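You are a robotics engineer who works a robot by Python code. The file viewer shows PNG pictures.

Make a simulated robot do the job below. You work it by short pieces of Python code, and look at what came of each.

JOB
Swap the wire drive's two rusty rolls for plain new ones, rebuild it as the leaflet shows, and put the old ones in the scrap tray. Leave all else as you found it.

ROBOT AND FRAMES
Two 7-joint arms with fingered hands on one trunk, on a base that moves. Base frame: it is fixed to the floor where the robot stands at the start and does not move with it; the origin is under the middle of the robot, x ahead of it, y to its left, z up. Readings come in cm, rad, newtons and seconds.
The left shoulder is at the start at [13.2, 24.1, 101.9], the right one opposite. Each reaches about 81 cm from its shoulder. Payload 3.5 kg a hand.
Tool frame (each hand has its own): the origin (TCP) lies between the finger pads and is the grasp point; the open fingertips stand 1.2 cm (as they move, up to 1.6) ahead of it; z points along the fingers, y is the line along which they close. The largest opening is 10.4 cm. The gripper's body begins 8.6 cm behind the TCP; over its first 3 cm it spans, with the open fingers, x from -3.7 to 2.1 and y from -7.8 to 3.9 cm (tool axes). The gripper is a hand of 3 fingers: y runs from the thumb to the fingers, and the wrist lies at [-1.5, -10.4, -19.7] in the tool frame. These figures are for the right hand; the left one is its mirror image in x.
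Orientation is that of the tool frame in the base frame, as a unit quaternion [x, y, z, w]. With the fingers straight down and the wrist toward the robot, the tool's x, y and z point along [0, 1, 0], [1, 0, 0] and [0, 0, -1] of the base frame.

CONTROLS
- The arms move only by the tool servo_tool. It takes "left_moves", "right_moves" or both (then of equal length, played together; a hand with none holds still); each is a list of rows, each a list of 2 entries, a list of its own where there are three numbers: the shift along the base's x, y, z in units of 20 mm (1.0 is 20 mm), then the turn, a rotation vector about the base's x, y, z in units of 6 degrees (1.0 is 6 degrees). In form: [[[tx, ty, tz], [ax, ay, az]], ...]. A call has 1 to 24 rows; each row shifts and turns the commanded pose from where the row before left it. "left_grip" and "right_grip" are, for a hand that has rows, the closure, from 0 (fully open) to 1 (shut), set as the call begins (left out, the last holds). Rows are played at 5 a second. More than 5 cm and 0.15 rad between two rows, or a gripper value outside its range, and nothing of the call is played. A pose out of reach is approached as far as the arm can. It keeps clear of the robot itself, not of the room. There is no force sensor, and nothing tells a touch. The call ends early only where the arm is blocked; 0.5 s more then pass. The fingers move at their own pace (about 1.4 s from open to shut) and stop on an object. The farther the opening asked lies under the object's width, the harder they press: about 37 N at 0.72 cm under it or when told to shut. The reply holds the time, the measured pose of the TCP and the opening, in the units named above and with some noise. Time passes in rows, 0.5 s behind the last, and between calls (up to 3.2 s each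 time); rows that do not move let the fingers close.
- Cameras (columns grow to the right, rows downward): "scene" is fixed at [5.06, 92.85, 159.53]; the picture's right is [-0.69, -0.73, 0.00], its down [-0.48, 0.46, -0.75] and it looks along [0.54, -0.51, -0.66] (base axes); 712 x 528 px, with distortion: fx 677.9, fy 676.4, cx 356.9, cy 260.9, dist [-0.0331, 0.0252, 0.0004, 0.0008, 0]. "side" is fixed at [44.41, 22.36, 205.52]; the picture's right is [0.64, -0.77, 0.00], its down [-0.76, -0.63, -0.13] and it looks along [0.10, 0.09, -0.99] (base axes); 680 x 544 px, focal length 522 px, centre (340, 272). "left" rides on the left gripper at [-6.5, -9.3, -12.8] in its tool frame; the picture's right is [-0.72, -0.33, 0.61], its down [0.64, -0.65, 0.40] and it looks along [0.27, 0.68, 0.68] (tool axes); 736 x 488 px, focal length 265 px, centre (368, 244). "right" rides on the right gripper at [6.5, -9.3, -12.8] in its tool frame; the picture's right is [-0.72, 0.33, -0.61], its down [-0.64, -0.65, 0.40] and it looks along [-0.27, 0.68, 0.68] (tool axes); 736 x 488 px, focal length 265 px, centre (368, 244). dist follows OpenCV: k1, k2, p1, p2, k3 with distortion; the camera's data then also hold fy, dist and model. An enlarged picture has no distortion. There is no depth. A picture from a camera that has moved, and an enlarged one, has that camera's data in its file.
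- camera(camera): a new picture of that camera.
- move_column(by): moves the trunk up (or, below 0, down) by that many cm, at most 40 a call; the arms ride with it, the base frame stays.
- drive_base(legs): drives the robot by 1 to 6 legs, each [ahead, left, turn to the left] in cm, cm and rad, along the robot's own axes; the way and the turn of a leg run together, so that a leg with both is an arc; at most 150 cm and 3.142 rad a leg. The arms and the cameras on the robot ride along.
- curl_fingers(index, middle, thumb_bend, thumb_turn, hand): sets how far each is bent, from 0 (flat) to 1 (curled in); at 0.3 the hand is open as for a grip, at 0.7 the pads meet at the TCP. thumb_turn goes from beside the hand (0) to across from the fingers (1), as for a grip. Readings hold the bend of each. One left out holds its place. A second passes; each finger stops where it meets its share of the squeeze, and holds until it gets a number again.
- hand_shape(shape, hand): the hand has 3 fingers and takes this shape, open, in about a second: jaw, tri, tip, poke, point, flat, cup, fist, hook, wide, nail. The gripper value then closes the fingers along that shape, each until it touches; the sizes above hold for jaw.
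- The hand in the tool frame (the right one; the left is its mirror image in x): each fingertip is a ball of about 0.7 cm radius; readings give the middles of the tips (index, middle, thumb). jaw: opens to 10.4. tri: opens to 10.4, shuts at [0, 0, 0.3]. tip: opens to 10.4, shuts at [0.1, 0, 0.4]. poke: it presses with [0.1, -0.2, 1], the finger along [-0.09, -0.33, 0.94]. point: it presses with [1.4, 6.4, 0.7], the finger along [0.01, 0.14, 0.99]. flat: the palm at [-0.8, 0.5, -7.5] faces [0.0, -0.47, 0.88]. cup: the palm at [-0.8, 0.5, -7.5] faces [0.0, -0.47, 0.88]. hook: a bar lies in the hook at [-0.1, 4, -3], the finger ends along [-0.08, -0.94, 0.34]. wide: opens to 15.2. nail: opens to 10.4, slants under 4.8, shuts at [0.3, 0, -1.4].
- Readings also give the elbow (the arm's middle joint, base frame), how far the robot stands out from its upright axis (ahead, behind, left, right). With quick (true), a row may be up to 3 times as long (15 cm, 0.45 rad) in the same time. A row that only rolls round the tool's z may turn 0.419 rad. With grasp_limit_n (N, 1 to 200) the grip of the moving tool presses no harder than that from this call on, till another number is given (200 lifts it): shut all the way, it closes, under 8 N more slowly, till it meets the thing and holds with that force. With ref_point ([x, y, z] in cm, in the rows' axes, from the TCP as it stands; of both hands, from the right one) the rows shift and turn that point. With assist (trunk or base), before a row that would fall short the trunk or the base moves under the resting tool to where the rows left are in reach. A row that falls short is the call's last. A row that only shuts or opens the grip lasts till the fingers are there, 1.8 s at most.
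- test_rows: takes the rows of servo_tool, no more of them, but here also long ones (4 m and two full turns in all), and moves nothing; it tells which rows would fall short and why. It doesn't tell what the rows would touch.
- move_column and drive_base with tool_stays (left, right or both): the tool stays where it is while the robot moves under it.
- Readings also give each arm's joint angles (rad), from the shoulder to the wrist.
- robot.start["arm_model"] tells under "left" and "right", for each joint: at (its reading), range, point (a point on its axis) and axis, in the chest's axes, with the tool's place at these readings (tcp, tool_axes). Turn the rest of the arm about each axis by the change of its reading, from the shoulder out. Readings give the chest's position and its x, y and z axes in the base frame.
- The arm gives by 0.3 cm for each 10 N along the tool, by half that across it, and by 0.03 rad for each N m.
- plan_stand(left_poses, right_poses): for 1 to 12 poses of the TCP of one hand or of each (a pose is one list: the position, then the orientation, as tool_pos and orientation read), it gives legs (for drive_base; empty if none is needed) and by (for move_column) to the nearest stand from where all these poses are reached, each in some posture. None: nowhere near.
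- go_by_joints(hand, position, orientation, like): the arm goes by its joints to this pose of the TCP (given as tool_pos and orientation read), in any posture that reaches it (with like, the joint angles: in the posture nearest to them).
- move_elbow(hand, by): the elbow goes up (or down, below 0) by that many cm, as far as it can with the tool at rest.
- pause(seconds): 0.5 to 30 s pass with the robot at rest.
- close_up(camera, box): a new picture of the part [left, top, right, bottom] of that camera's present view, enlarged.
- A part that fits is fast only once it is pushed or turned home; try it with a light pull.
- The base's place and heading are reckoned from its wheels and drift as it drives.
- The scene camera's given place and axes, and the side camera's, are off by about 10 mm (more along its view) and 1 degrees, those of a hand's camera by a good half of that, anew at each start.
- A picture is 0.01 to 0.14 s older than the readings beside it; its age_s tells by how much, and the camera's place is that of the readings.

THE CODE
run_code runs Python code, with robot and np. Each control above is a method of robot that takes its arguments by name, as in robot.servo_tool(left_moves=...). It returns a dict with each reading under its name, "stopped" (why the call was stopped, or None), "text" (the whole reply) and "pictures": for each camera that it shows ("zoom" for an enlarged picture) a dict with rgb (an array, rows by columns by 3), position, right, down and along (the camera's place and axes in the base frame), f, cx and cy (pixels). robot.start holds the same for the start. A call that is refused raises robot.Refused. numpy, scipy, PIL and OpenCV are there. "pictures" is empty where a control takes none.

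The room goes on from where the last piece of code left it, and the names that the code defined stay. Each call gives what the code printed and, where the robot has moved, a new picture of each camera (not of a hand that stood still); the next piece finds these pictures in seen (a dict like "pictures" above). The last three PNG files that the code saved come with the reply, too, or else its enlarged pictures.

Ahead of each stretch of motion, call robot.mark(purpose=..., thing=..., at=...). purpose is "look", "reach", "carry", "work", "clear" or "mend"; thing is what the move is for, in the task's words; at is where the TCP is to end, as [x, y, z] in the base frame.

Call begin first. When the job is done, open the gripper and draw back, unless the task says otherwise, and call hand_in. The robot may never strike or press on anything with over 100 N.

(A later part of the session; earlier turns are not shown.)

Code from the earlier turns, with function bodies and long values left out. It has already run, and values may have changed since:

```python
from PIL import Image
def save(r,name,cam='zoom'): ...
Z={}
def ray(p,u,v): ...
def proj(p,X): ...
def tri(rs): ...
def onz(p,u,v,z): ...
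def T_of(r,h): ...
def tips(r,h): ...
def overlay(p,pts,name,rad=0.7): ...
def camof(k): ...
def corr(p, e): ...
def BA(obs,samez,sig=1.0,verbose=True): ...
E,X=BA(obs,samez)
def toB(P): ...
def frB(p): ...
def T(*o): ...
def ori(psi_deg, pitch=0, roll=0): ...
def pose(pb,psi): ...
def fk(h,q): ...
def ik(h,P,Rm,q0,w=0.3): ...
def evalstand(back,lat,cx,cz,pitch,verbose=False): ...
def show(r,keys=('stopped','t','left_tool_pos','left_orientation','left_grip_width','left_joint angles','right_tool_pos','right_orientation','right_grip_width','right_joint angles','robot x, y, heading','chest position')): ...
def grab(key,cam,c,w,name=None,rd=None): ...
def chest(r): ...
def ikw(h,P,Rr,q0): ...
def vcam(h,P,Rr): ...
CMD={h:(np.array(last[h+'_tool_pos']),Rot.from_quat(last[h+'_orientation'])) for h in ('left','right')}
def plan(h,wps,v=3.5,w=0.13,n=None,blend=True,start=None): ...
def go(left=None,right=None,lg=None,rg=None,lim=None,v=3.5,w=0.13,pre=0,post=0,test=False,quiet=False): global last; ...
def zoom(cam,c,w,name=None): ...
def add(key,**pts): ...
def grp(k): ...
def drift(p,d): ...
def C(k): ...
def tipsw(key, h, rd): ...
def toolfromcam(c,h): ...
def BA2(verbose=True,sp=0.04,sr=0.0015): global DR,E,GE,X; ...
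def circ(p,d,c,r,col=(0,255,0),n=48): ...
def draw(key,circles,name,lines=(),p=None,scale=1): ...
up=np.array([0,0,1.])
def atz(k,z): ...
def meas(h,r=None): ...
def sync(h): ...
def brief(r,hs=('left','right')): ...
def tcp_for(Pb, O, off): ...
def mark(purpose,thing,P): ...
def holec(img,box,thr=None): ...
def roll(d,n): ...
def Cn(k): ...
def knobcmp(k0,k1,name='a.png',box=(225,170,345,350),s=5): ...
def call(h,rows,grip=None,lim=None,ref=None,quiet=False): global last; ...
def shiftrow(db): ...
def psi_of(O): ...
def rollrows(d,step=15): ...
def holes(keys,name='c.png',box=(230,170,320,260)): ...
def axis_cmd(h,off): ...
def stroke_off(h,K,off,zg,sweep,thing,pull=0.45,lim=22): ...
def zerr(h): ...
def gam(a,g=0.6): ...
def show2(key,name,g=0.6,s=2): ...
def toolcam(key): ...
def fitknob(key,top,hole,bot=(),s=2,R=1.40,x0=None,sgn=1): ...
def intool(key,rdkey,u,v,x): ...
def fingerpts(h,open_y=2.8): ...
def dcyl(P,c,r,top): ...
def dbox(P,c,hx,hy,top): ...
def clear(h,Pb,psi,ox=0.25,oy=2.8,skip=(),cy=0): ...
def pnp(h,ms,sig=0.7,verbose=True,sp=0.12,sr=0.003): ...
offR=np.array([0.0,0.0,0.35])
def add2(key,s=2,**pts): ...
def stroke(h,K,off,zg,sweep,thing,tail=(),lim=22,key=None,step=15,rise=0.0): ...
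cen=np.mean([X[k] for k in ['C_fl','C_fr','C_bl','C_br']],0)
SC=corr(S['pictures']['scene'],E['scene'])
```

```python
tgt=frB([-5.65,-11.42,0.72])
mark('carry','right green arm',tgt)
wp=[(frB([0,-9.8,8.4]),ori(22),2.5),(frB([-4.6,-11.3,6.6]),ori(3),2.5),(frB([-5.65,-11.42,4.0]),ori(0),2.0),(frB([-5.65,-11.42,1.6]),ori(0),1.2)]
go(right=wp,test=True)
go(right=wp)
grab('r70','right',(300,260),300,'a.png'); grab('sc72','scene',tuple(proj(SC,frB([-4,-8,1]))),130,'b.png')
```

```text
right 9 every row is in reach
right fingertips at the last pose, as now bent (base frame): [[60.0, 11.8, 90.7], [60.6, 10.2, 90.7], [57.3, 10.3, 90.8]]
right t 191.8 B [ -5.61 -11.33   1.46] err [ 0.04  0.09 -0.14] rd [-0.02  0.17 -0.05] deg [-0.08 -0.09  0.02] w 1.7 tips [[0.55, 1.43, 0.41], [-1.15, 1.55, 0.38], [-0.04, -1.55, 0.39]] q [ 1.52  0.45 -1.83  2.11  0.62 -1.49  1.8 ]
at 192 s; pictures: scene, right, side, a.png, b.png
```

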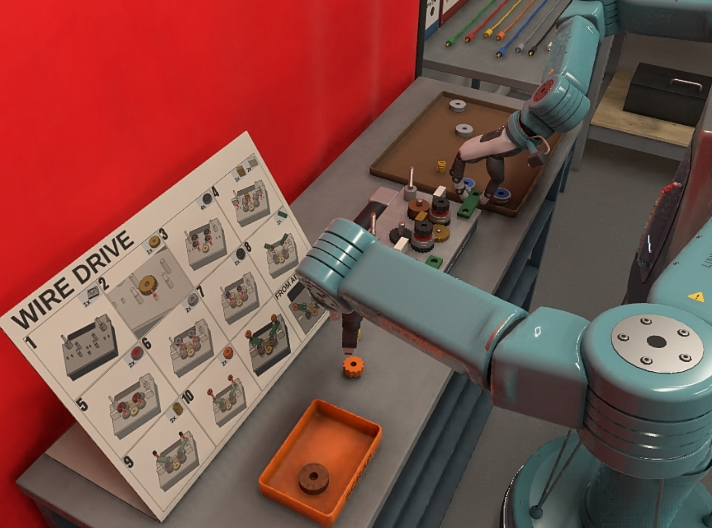

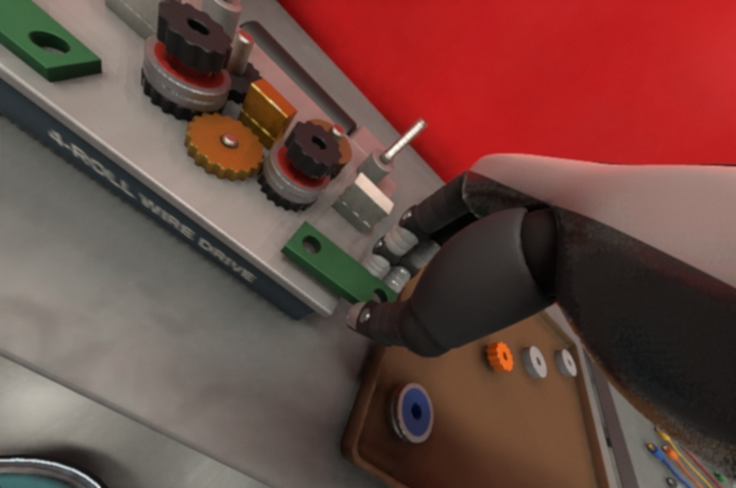

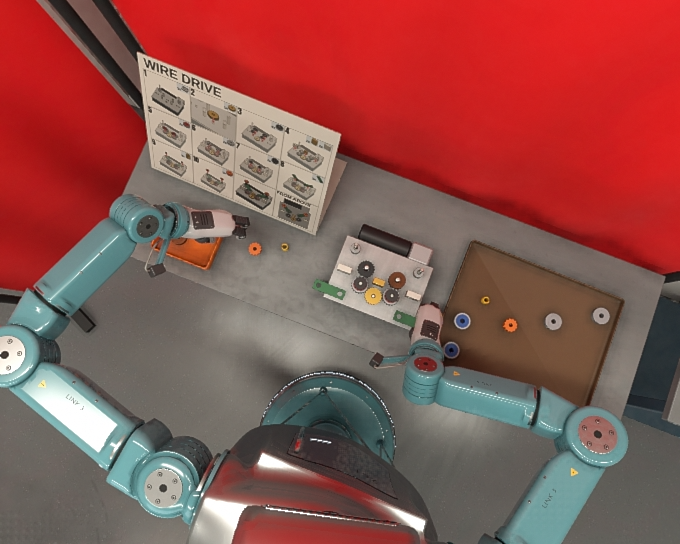

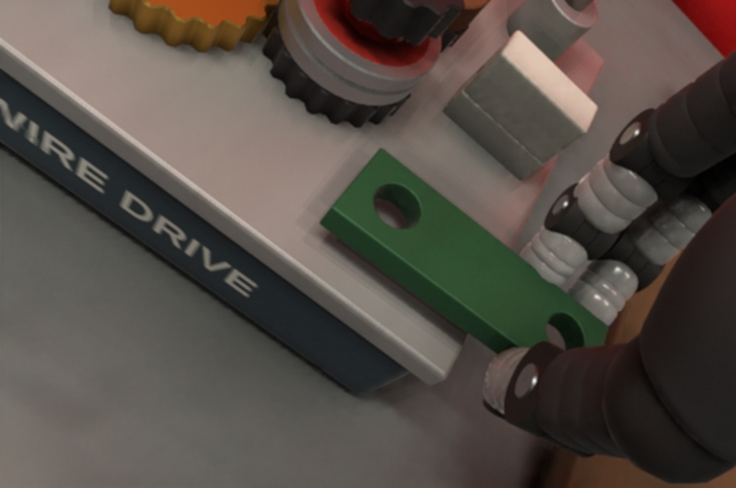

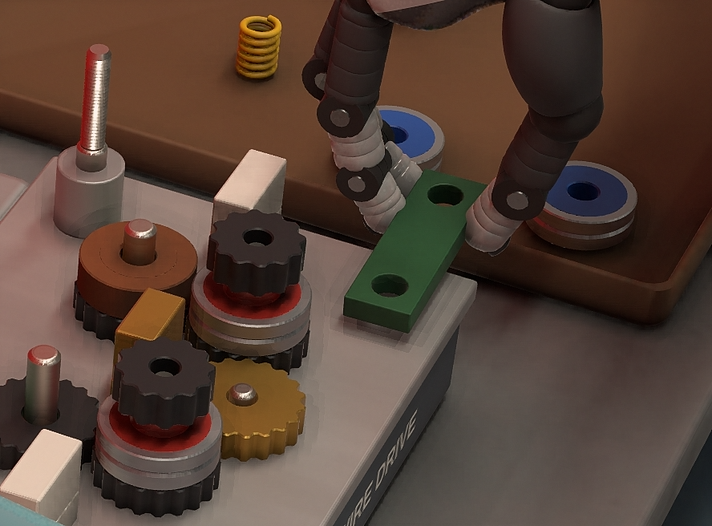

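```python
cs=Cn('sc72'); cr=Cn('r70')
for nm,a,b in [('pin',(390,285),(397,205)),('stud',(446,194),(566,331))]:
    P,e=tri([ray(cs,*a),ray(cr,*b)]); print(nm,toB(P).round(2),np.round(e,2))
print('corner',toB(onz(cs,478,282,cen[2])).round(2),toB(onz(cr,441,375,cen[2])).round(2))
```

```text
pin [-5.6  -6.75  1.49] [0.05 0.05]
stud [ -5.61 -11.67   1.87] [0.03 0.03]
corner [ -7.43 -10.21   0.  ] [ -7.48 -10.04   0.  ]
at 192 s; pictures: none, as the robot has not moved
```

```python
P0=CMD['right'][0]
go(right=[(P0+up(-0.72) if callable(up) else P0+np.array([0,0,-0.72]),ori(0),0.4)])
relAB=CMD['right']
grab('r71','right',(368,297),123,'a.png'); grab('sc73','scene',tuple(proj(SC,frB([-4,-8,1]))),130,'b.png')
```

```text
right t 192.6 B [ -5.68 -11.4    0.77] err [-0.03  0.02 -0.11] rd [0.15 0.11 0.1 ] deg [-0.19  0.   -0.1 ] w 1.64 tips [[0.76, 1.37, 0.26], [-1.15, 1.55, 0.38], [-0.23, -1.77, 0.27]] q [ 1.5   0.45 -1.84  2.1   0.61 -1.49  1.8 ]
at 193 s; pictures: scene, right, side, a.png, b.png
```

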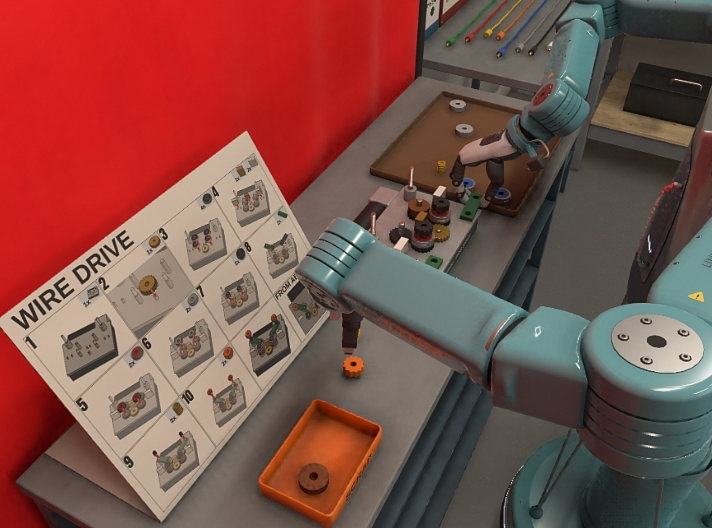

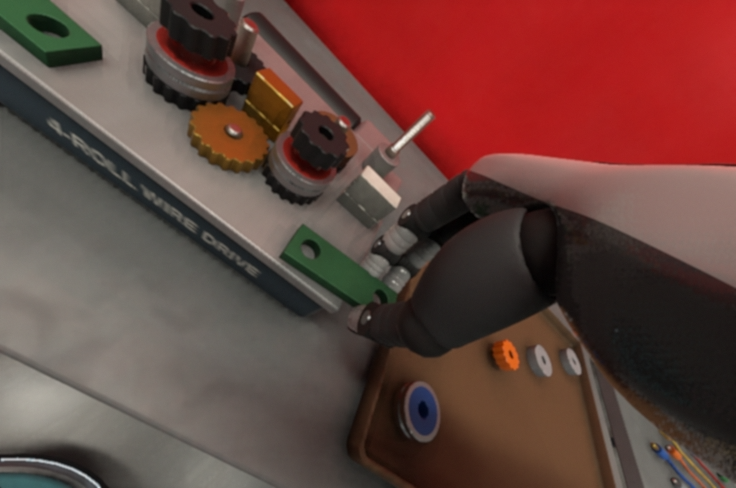

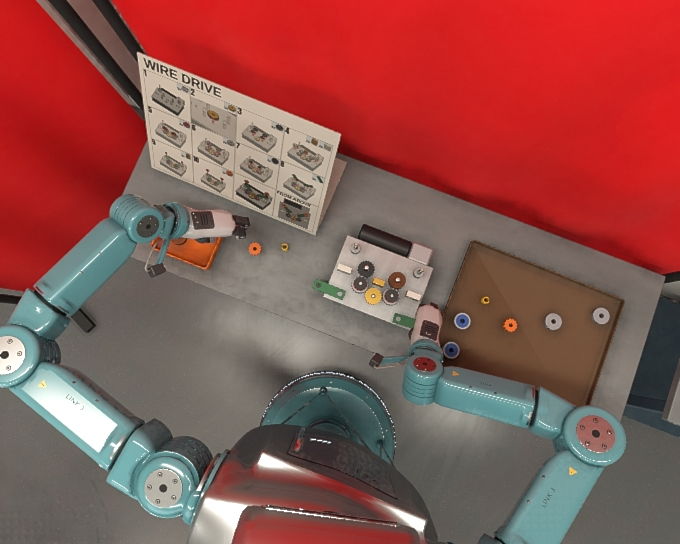

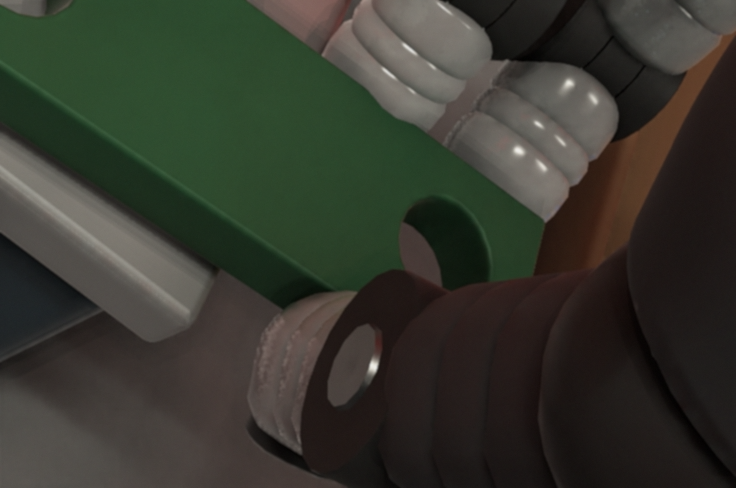

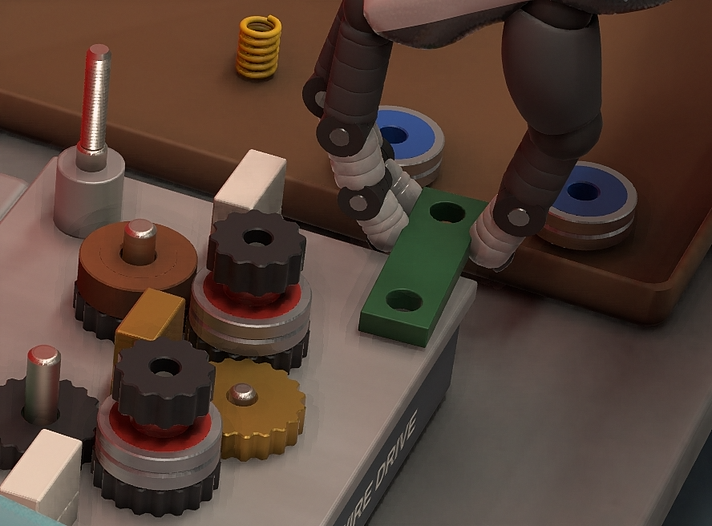

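```python
cs=Cn('sc73')
for nm,a in [('pin',(405,299)),('stud',(447,211))]:
    print(nm,toB(onz(cs,*a,cen[2]+0.78)).round(2))
grab('r72','right',(300,260),300,'a.png')
```

```text
pin [-5.97 -7.26  0.78]
stud [ -5.53 -12.34   0.78]
at 193 s; pictures: a.png
```

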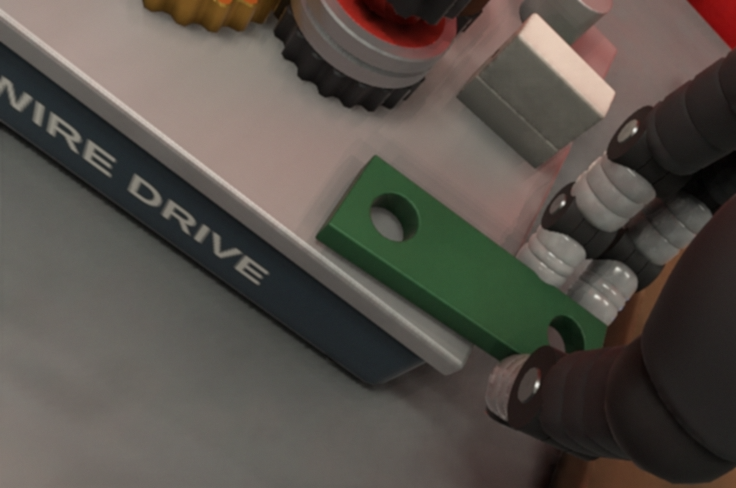

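```python
cs=Cn('sc73'); cr=Cn('r72')
for nm,a,b in [('pin',(405,299),(394,217)),('c1',(360,315),(376,155)),('c2',(425,333),(328,225)),('c2b',(425,346),(316,238)),('platec',(478,282),(466,356))]:
    P,e=tri([ray(cs,*a),ray(cr,*b)]); print(nm,toB(P).round(2),np.round(e,2))
show2('sc73','b.png',0.7)
```

```text
pin [-6.11 -6.9   1.01] [0.06 0.06]
c1 [-5.03 -5.78  0.81] [0.01 0.01]
c2 [-7.14 -5.94  0.73] [0.03 0.03]
c2b [-7.21 -5.95  0.22] [0.05 0.05]
platec [ -7.4  -10.07   0.18] [0.1 0.1]
at 193 s; pictures: b.png
```

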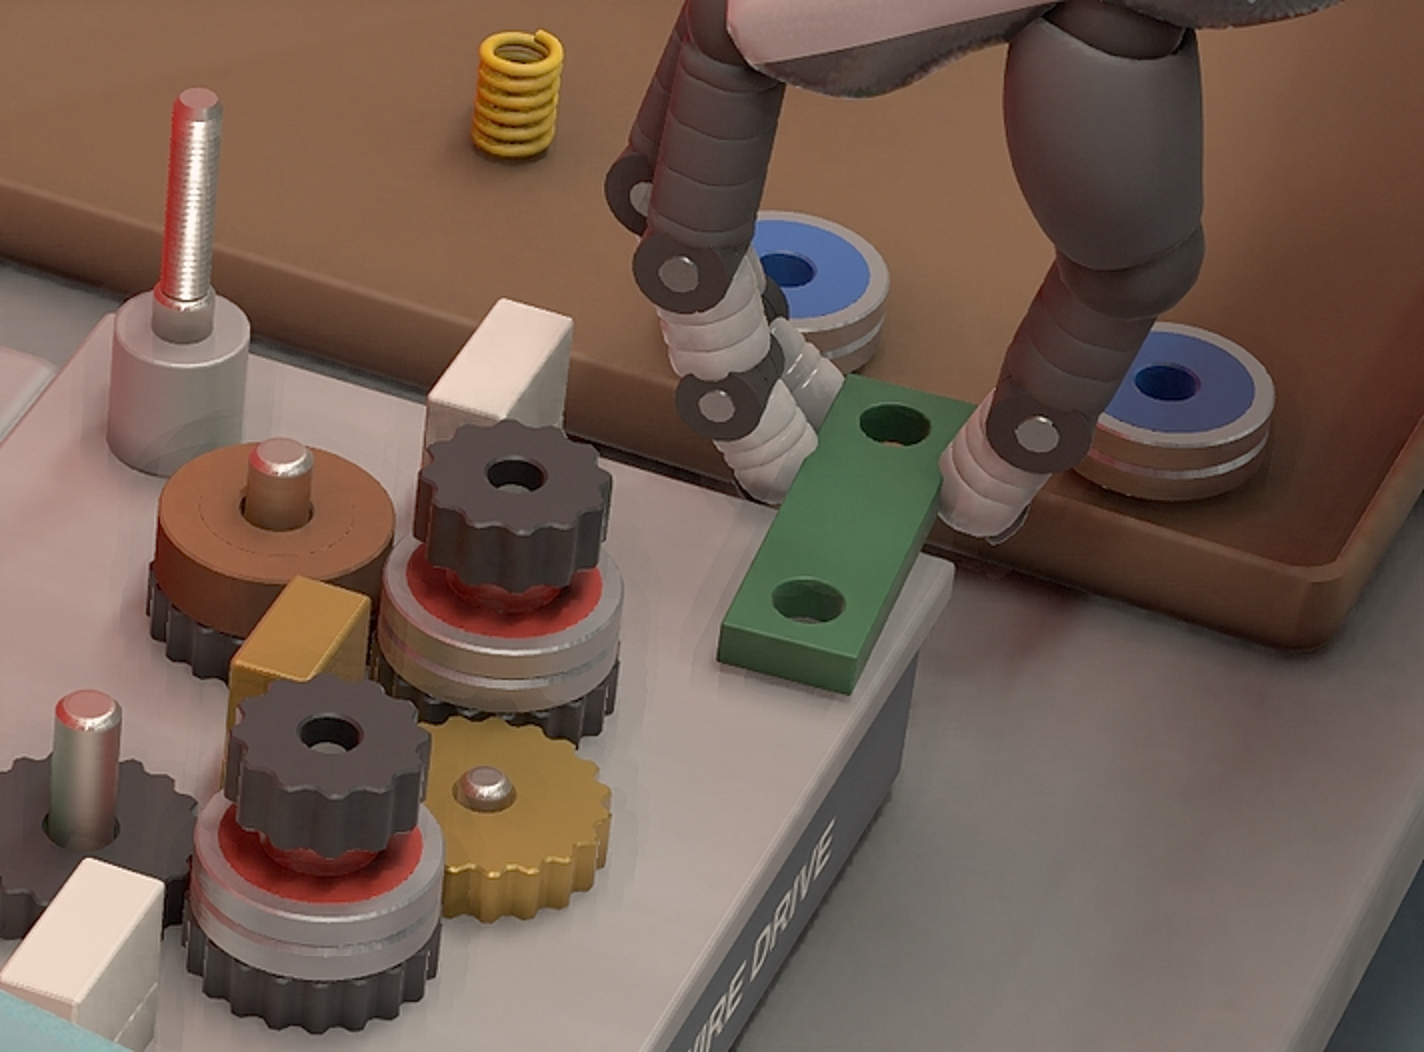

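```python
mark('clear','right green arm',frB([-4,-16,7]))
go(right=[],rg=0.62,post=1)
grab('r73','right',(300,260),300,'a.png'); grab('sc74','scene',tuple(proj(SC,frB([-4,-8,1]))),130,'b.png')
```

```text
right t 193.9 B [ -5.67 -11.37   0.78] err [-0.02  0.05 -0.1 ] rd [0.16 0.14 0.11] deg [-0.15 -0.01 -0.09] w 3.98 tips [[0.54, 2.82, 0.19], [-1.2, 2.68, 0.42], [0.0, -2.81, 0.26]] q [ 1.5   0.45 -1.84  2.1   0.61 -1.48  1.8 ]
at 194 s; pictures: scene, right, side, a.png, b.png
```

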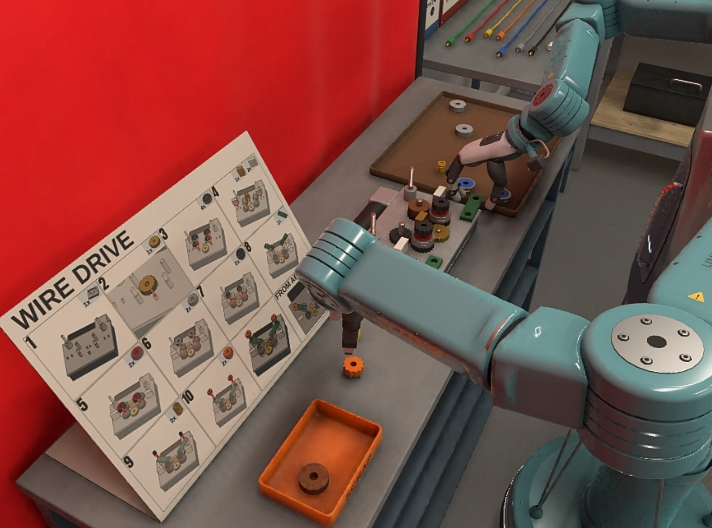

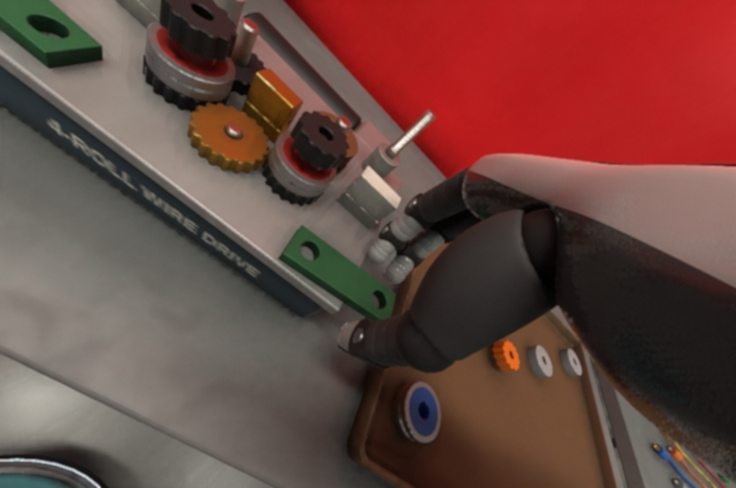

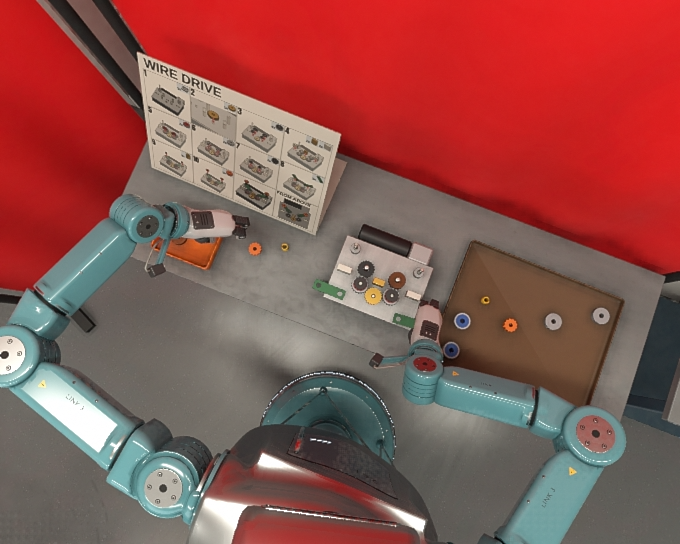

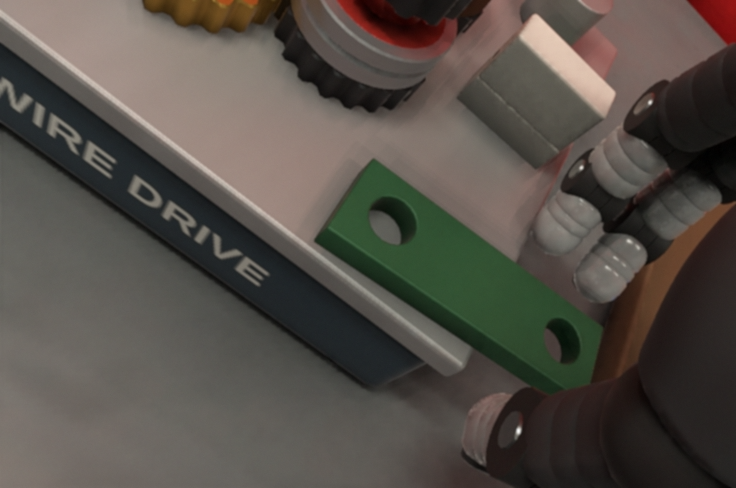

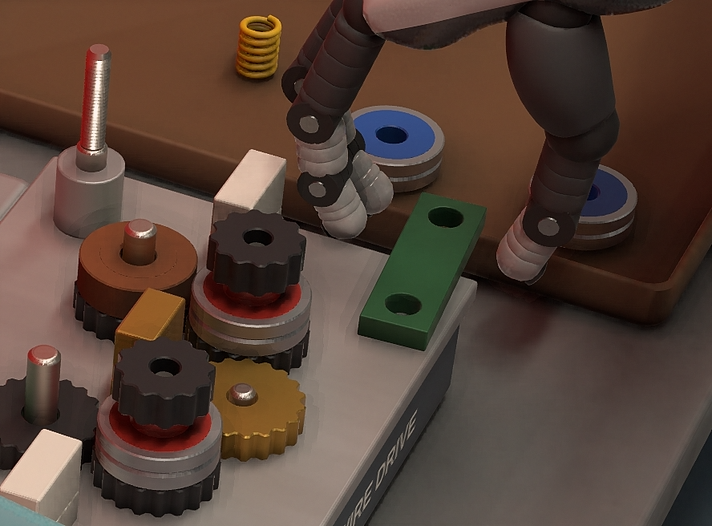

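```python
cs=Cn('sc74'); cr=Cn('r73')
for nm,a,b in [('pin',(403,303),(392,221)),('stud',(446,216),(562,340))]:
    P,e=tri([ray(cs,*a),ray(cr,*b)]); print(nm,toB(P).round(2),np.round(e,2), toB(onz(cs,*a,cen[2]+0.78)).round(2),toB(onz(cr,*b,cen[2]+0.78)).round(2))
    X['AB_'+nm]=P
pb=toB(X['PB']); pa=toB(X['PA'])
for psi in (-92,-88,-84,-80,-76):
    for ox in (0,0.25):
        print(psi,ox,clear('left',[pb[0],pb[1],1.8],psi,ox=ox,oy=2.8,skip=('rollA','rollB')))
print()
for P in (pa,pb):
  for psi in (76,80,84,88,92):
    print(psi,clear('right',[P[0],P[1],1.9],psi,ox=0,oy=2.8,skip=('rollA',) if P is pa else ('rollB',)))
```

```text
pin [-6.06 -6.92  0.82] [0.06 0.06] [-5.99 -7.03  0.78] [-6.1  -6.9   0.78]
stud [ -5.66 -11.9    0.85] [0.05 0.05] [ -5.59 -12.06   0.78] [ -5.67 -11.91   0.78]
-92 0 {'idx': ('whiteB', -0.32), 'mid': ('spacerB', 0.48), 'thb': ('brass', 0.66)}
-92 0.25 {'idx': ('whiteB', -0.55), 'mid': ('spacerB', 0.72), 'thb': ('brass', 0.41)}
-88 0 {'idx': ('whiteB', -0.08), 'mid': ('spacerB', 0.29), 'thb': ('brass', 0.44)}
-88 0.25 {'idx': ('whiteB', -0.33), 'mid': ('spacerB', 0.52), 'thb': ('brass', 0.19)}
-84 0 {'idx': ('whiteB', 0.16), 'mid': ('spacerB', 0.12), 'thb': ('brass', 0.21)}
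-84 0.25 {'idx': ('whiteB', -0.09), 'mid': ('spacerB', 0.33), 'thb': ('brass', -0.04)}
-80 0 {'idx': ('whiteB', 0.4), 'mid': ('studB', -0.08), 'thb': ('brass', -0.02)}
-80 0.25 {'idx': ('whiteB', 0.16), 'mid': ('studB', 0.15), 'thb': ('brass', -0.27)}
-76 0 {'idx': ('whiteB', 0.65), 'mid': ('studB', -0.24), 'thb': ('brass', -0.25)}
-76 0.25 {'idx': ('whiteB', 0.41), 'mid': ('studB', -0.05), 'thb': ('brass', -0.49)}

76 {'idx': ('whiteA', 0.67), 'mid': ('studA', -0.27), 'thb': ('brass', -0.23)}
80 {'idx': ('whiteA', 0.43), 'mid': ('studA', -0.1), 'thb': ('brass', -0.0)}
84 {'idx': ('whiteA', 0.19), 'mid': ('studA', 0.12), 'thb': ('brass', 0.23)}
88 {'idx': ('whiteA', -0.05), 'mid': ('spacerA', 0.3), 'thb': ('brass', 0.46)}
92 {'idx': ('whiteA', -0.28), 'mid': ('spacerA', 0.49), 'thb': ('brass', 0.67)}
76 {'idx': ('brass', 0.66), 'mid': ('rollA', 2.23), 'thb': ('whiteB', -0.24)}
80 {'idx': ('brass', 0.42), 'mid': ('rollA', 2.01), 'thb': ('whiteB', -0.02)}
84 {'idx': ('brass', 0.18), 'mid': ('rollA', 1.81), 'thb': ('whiteB', 0.21)}
88 {'idx': ('brass', -0.06), 'mid': ('rollA', 1.63), 'thb': ('whiteB', 0.44)}
92 {'idx': ('brass', -0.3), 'mid': ('rollA', 1.47), 'thb': ('whiteB', 0.65)}
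at 194 s; pictures: none, as the robot has not moved
```

```python
n1=toB(X['N1']); print(n1)
hovR=frB([n1[0],n1[1],0.4])
mark('reach','second rusty roll (left hand), first new roll (right hand)',frB([pb[0],pb[1],2.15]))
P0=toB(CMD['right'][0])
wr=[(frB([P0[0],P0[1]-0.3,2.4]),ori(0),1.6),(frB([-4,-16,5]),ori(6),3.0),(frB([4.5,-35,4.0]),ori(27),3.5),(hovR,ori(30),2.5)]
wl=[(frB([-3.2,29,9.3]),ori(-58),1.5),(frB([0.5,12,9.4]),ori(-74),3.2),(frB([1.4,-2.2,9.0]),ori(-84),3.0),(frB([1.45,-3.58,8.0]),ori(-84),1.6),(frB([1.45,-3.58,4.5]),ori(-84),1.2)]
go(left=wl,right=wr,test=True)
```

```text
[  6.46863104 -39.84836197  -2.82265268]
left 17 every row is in reach
left fingertips at the last pose, as now bent (base frame): [[63.7, 17.5, 93.6], [65.3, 18.3, 93.6], [62.0, 23.0, 93.7]]
right 17 every row is in reach
right fingertips at the last pose, as now bent (base frame): [[80.4, -10.2, 89.5], [81.5, -11.4, 89.5], [77.0, -14.8, 89.6]]
at 194 s; pictures: scene, side
```

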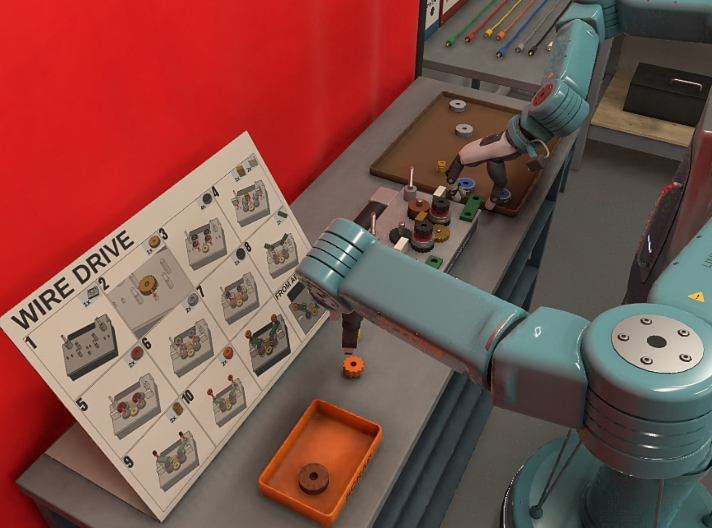

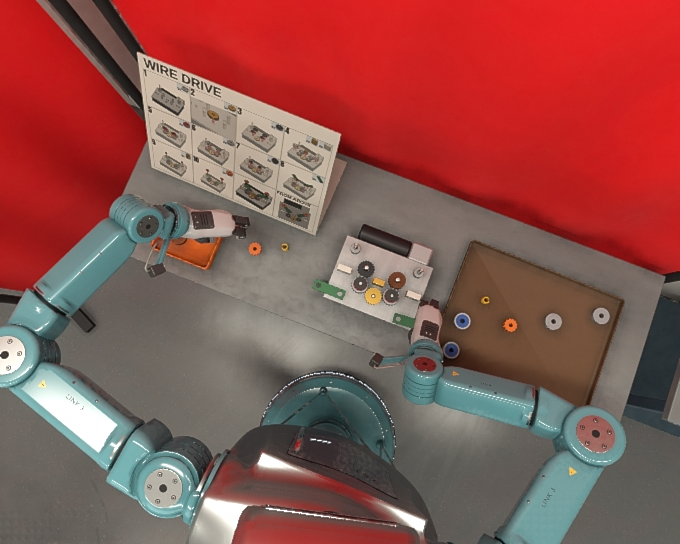

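```python
go(left=wl,right=wr,rg=0.5)
grab('l70','left',(368,270),300,'a.png'); grab('r74','right',(368,300),200,'b.png'); grab('sc75','scene',tuple(proj(SC,frB([1.6,-3.6,3]))),120,'c.png')
```

```text
left t 197.8 B [ 1.57 -3.54  4.53] err [0.12 0.04 0.03] rd [-0.01 -0.02  0.2 ] deg [-0.21  0.06 -0.21] w 4.06 tips [[-0.58, 2.76, 0.36], [1.13, 2.71, 0.45], [-0.03, -2.91, 0.28]] q [ 1.65  0.43 -1.82  1.46  1.96 -0.74 -0.65]
right t 197.8 B [  6.54 -39.78   0.35] err [ 0.07  0.07 -0.05] rd [-0.03  0.15  0.03] deg [-0.06 -0.17  0.07] w 4.98 tips [[0.6, 3.31, 0.4], [-1.1, 3.32, 0.36], [0.07, -3.34, 0.32]] q [ 1.66  1.07 -1.97  1.51  1.7  -0.5  -0.17]
at 198 s; pictures: scene, right, left, side, a.png, b.png, c.png
```

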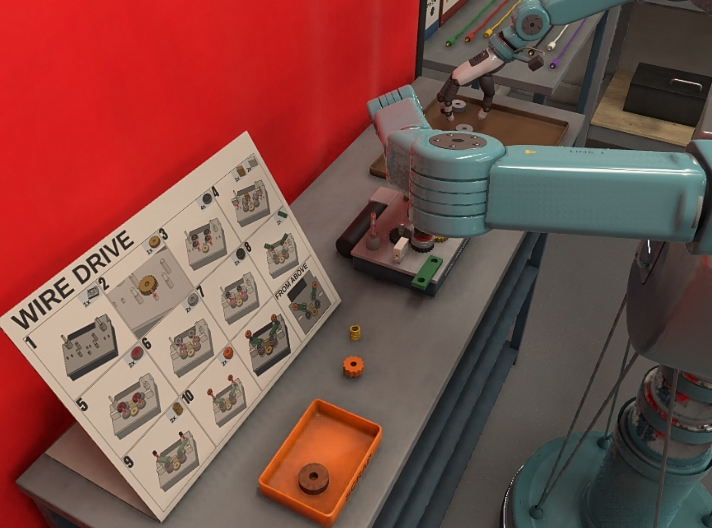

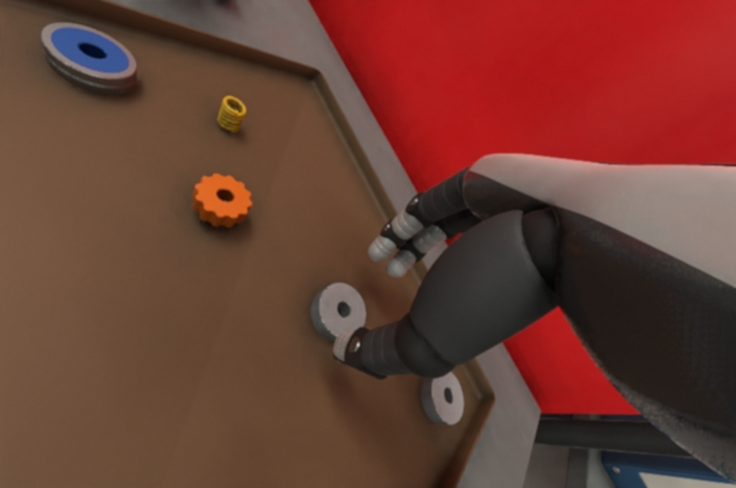

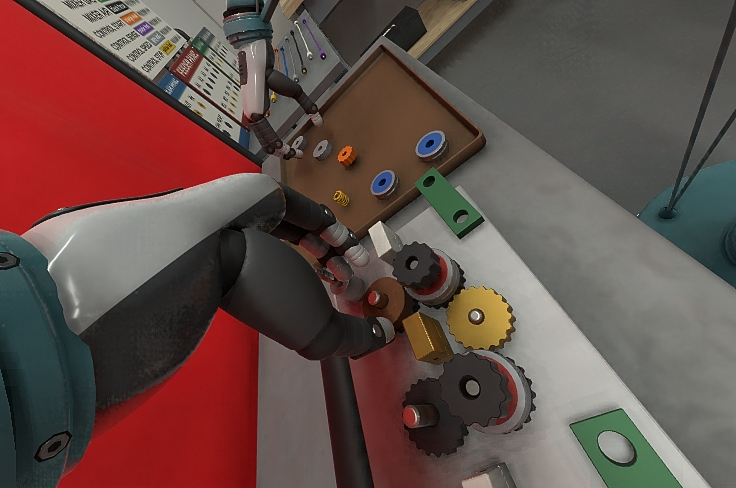

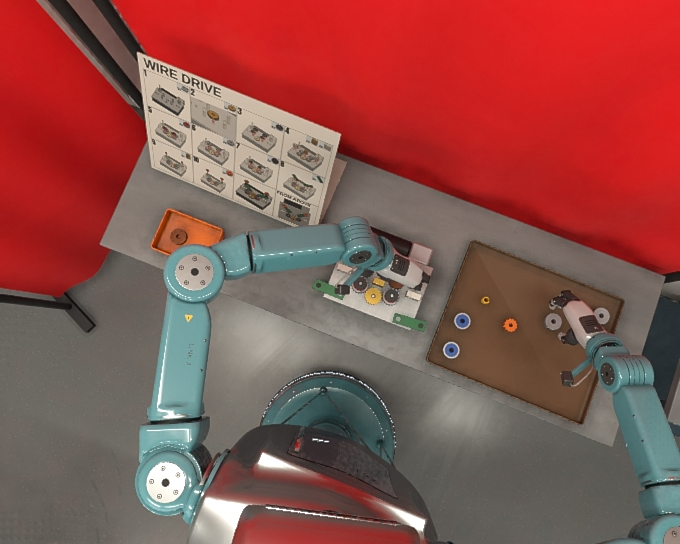

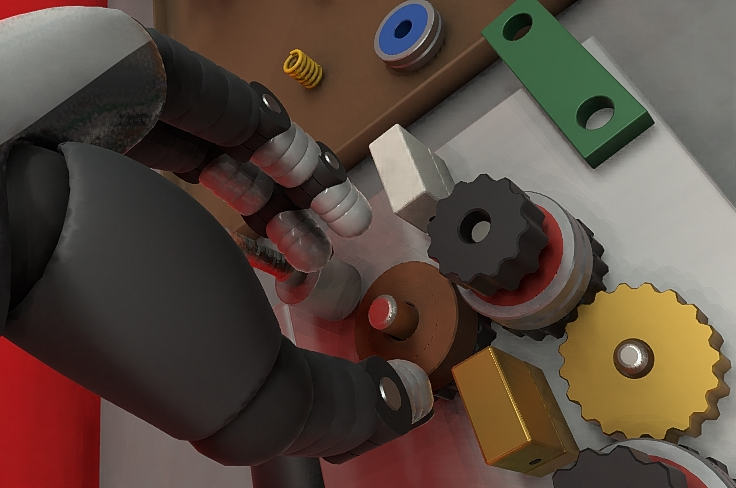

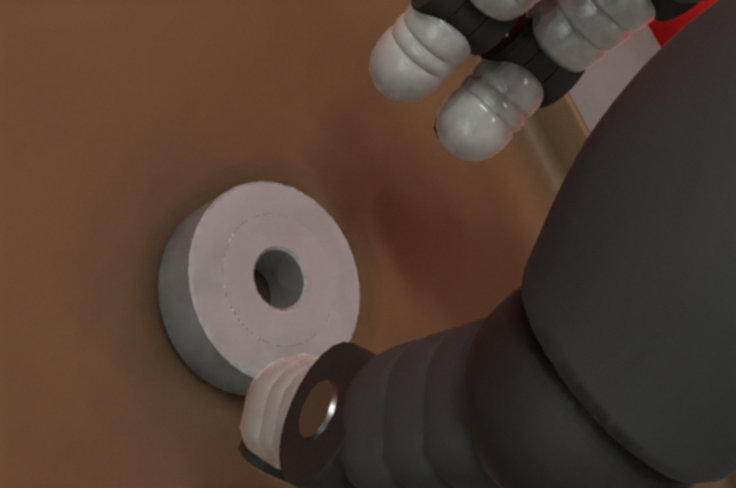

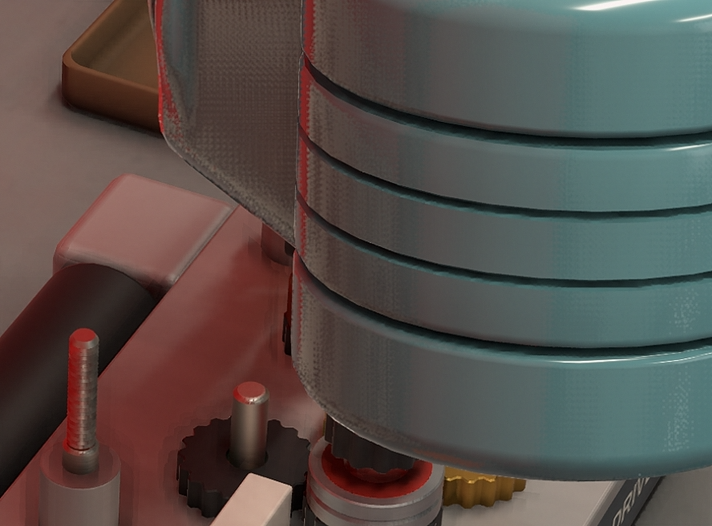

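```python
grab('l71','left',(430,340),250); show2('l71','a.png',0.75)
```

```text
at 198 s; pictures: a.png
```

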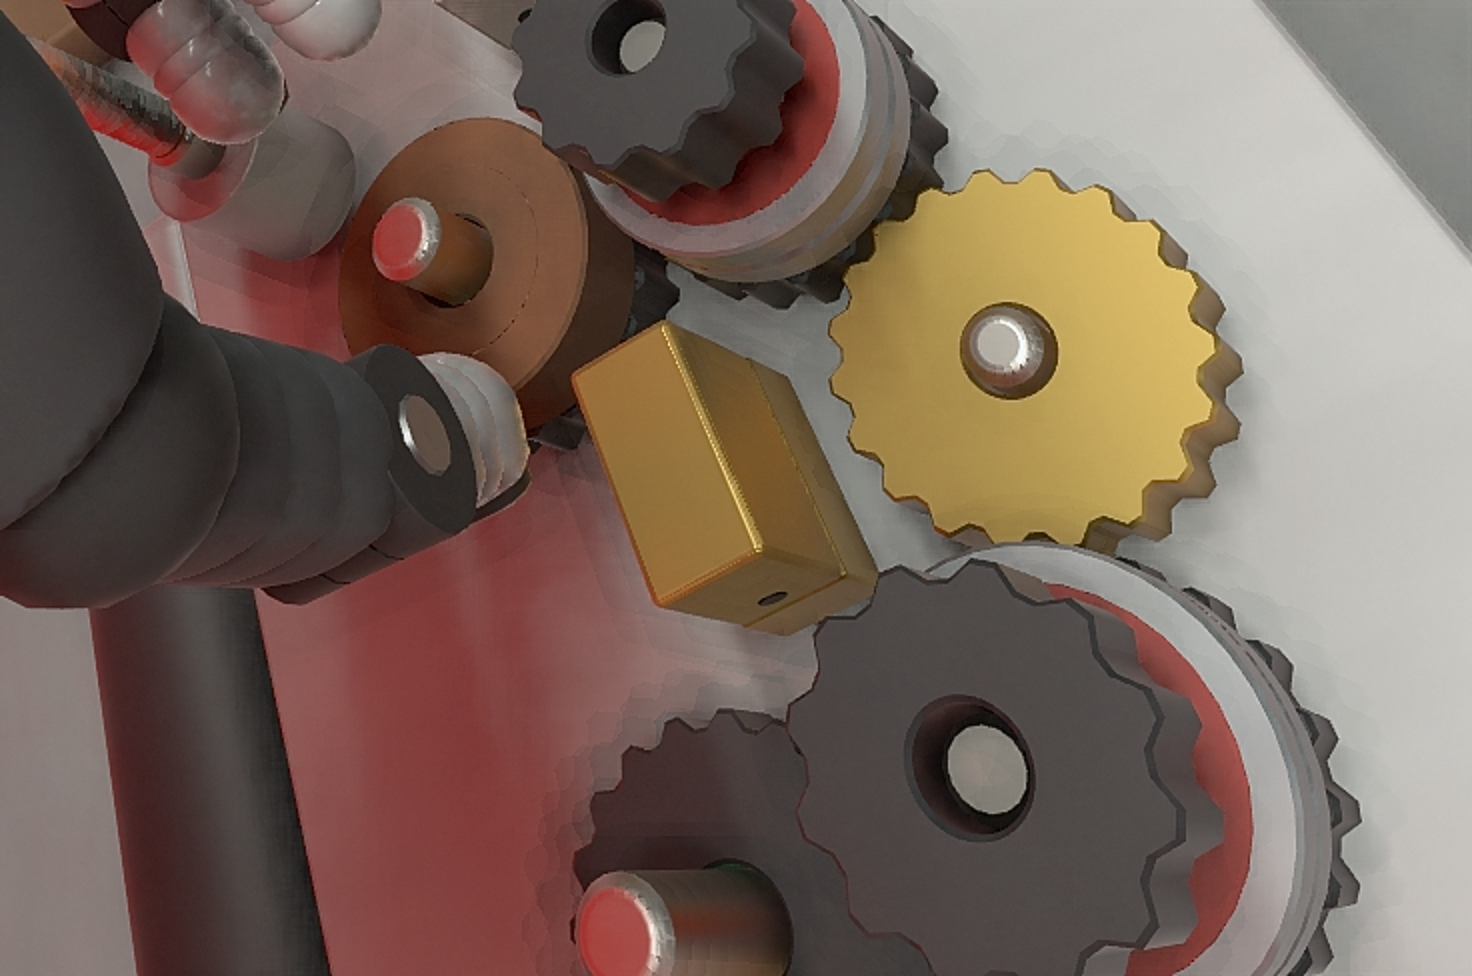

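```python
P,O,camf=pnp('left',[('l71','PB',(399,242),2),('l71','G',(996,343),2),('l71','BA',(969,768),2),('l71','PA',(614,931),2),('l70','BB',(475,226),1)])
print(psi_of(O))
c=Cn('r74'); print(toB(onz(c,279,277,cen[2]-2.82)).round(2))
grab('sc76','scene',(462,120),100,'a.png'); grab('l72','left',(322,150),123,'b.png')
```

```text
pnp [ 1.44 -3.51  4.74] shift [-0.13  0.02  0.21] [0.16 0.07 0.07] sd [0.01 0.01 0.02] res [ 0.4 -2.6  0.5  1.2 -0.8 -1.4  0.9  1.9 -1.2  0.8] vs cmd [-0.01  0.07  0.24] [-0.05  0.13 -0.15]
-84.14719278370362
[  6.52 -39.91  -2.82]
at 198 s; pictures: a.png, b.png
```

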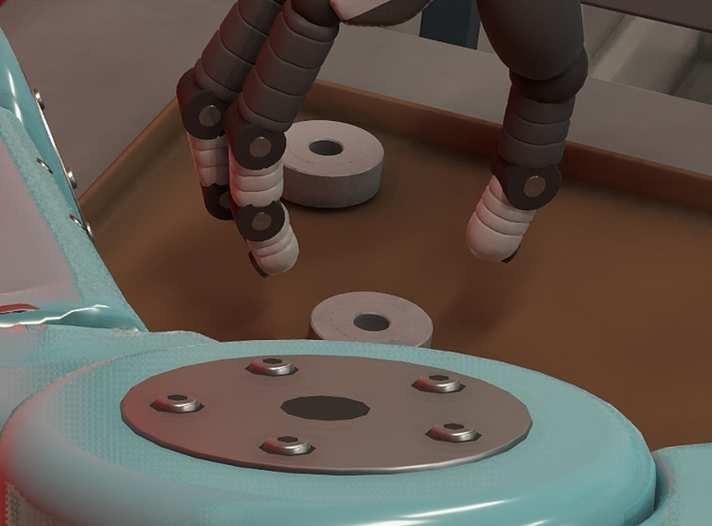

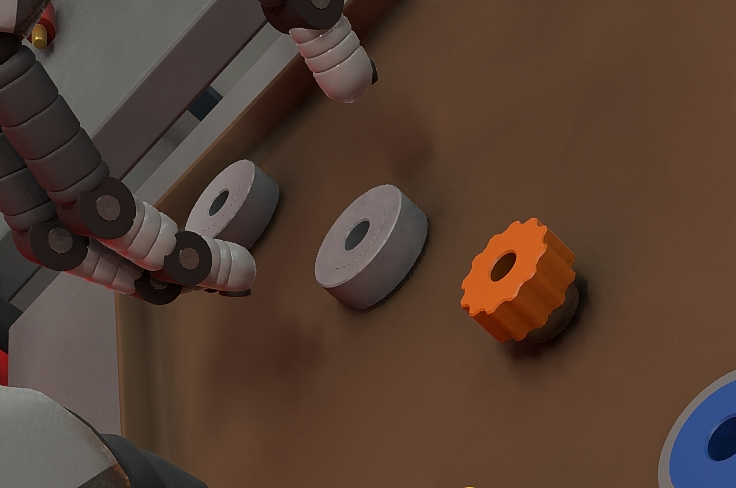

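```python
Pn,e=tri([ray(Cn('sc76'),371,322),ray(Cn('r74'),279,277),ray(Cn('l72'),357,235)]); print(toB(Pn).round(2),np.round(e,2))
CMD['left']=(P,O)
gRB=tcp_for([pb[0],pb[1],1.8],ori(-84),offR)
gN1=tcp_for([6.5,-39.88,-3.2],ori(30),offR)
print(toB(gRB),toB(gN1))
go(left=[(gRB+np.array([0,0,2.0]),ori(-84),0.6),(gRB,ori(-84),0.7)],right=[(gN1,ori(30),0.85)])
grab('l73','left',(390,300),200,'a.png'); grab('r75','right',(368,297),123,'b.png')
```

```text
[  6.53 -39.91  -2.92] [0.05 0.05 0.07]
[ 1.62907069 -3.57833207  2.15      ] [  6.5  -39.88  -2.85]
left t 199.0 B [ 1.71 -3.51  1.98] err [ 0.08  0.07 -0.17] rd [ 0.09  0.08 -0.18] deg [-0.29 -0.01  0.15] w 4.06 tips [[-0.58, 2.76, 0.36], [1.13, 2.71, 0.45], [-0.03, -2.91, 0.28]] q [ 1.6   0.41 -1.82  1.42  1.94 -0.71 -0.67]
right t 199.0 B [  6.55 -39.66  -2.92] err [ 0.05  0.22 -0.07] rd [ 0.1   0.07 -0.02] deg [ 0.18 -0.27  0.08] w 4.98 tips [[0.6, 3.31, 0.4], [-1.1, 3.32, 0.36], [0.07, -3.34, 0.32]] q [ 1.57  1.03 -1.96  1.44  1.72 -0.44 -0.22]
at 199 s; pictures: scene, right, left, side, a.png, b.png
```

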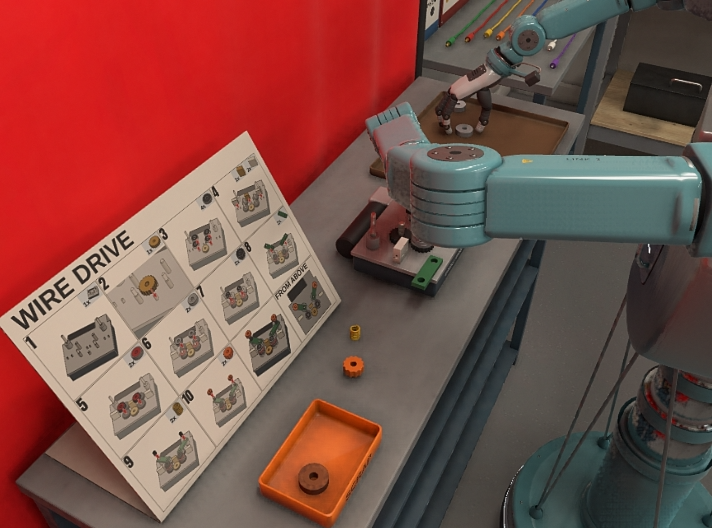

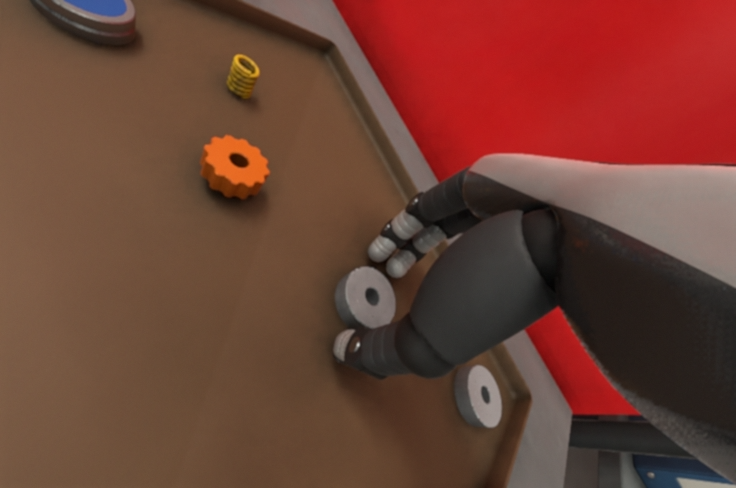

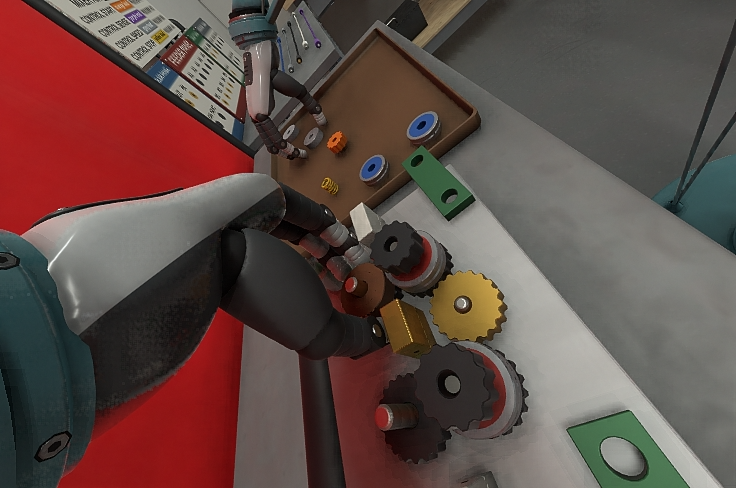

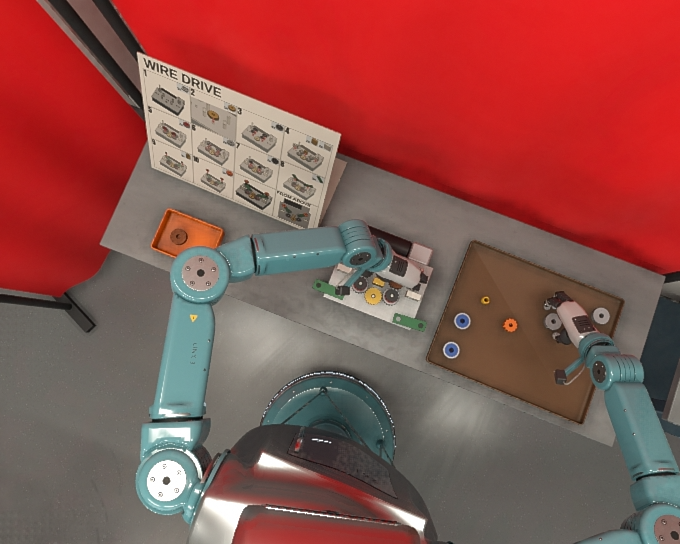

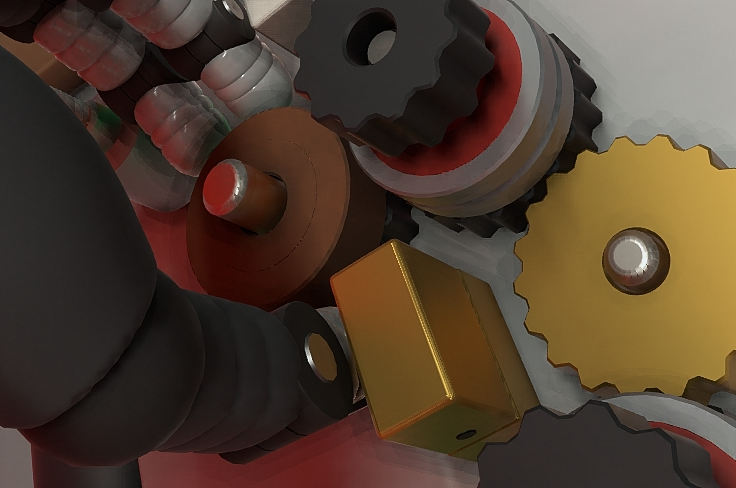

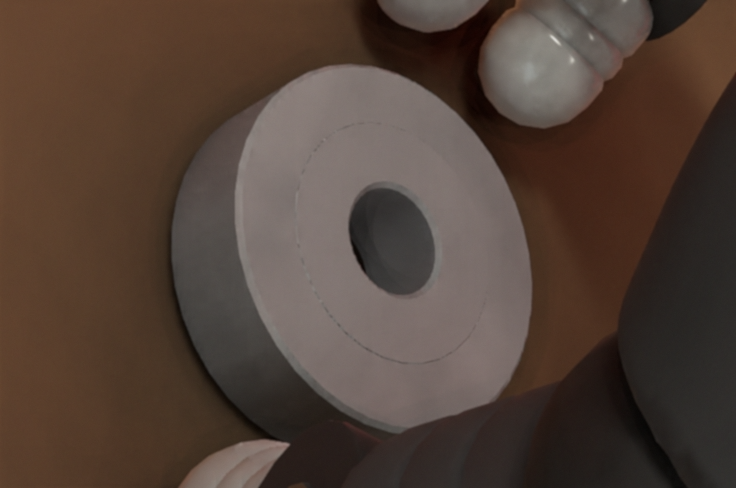

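```python
mark('work','second rusty roll (left hand), first new roll (right hand)',gRB)
go(left=[],right=[],lg=1.0,rg=1.0,lim=12,post=1)
grab('l74','left',(390,300),200,'a.png'); grab('r76','right',(368,297),123,'b.png')
```

```text
left t 200.3 B [ 1.69 -3.5   1.95] err [ 0.06  0.07 -0.2 ] rd [ 0.08  0.09 -0.2 ] deg [-0.28 -0.03  0.12] w 2.94 tips [[-0.59, 2.17, 0.49], [1.12, 2.04, 0.41], [-0.03, -2.3, 0.27]] q [ 1.6   0.41 -1.82  1.42  1.94 -0.71 -0.67]
right t 200.3 B [  6.52 -39.68  -2.93] err [ 0.02  0.2  -0.08] rd [ 0.06  0.05 -0.03] deg [ 0.14 -0.28  0.09] w 3.02 tips [[0.61, 2.25, 0.35], [-1.13, 1.97, 0.33], [0.08, -2.43, 0.29]] q [ 1.57  1.03 -1.96  1.44  1.72 -0.44 -0.22]
at 200 s; pictures: scene, right, left, side, a.png, b.png
```

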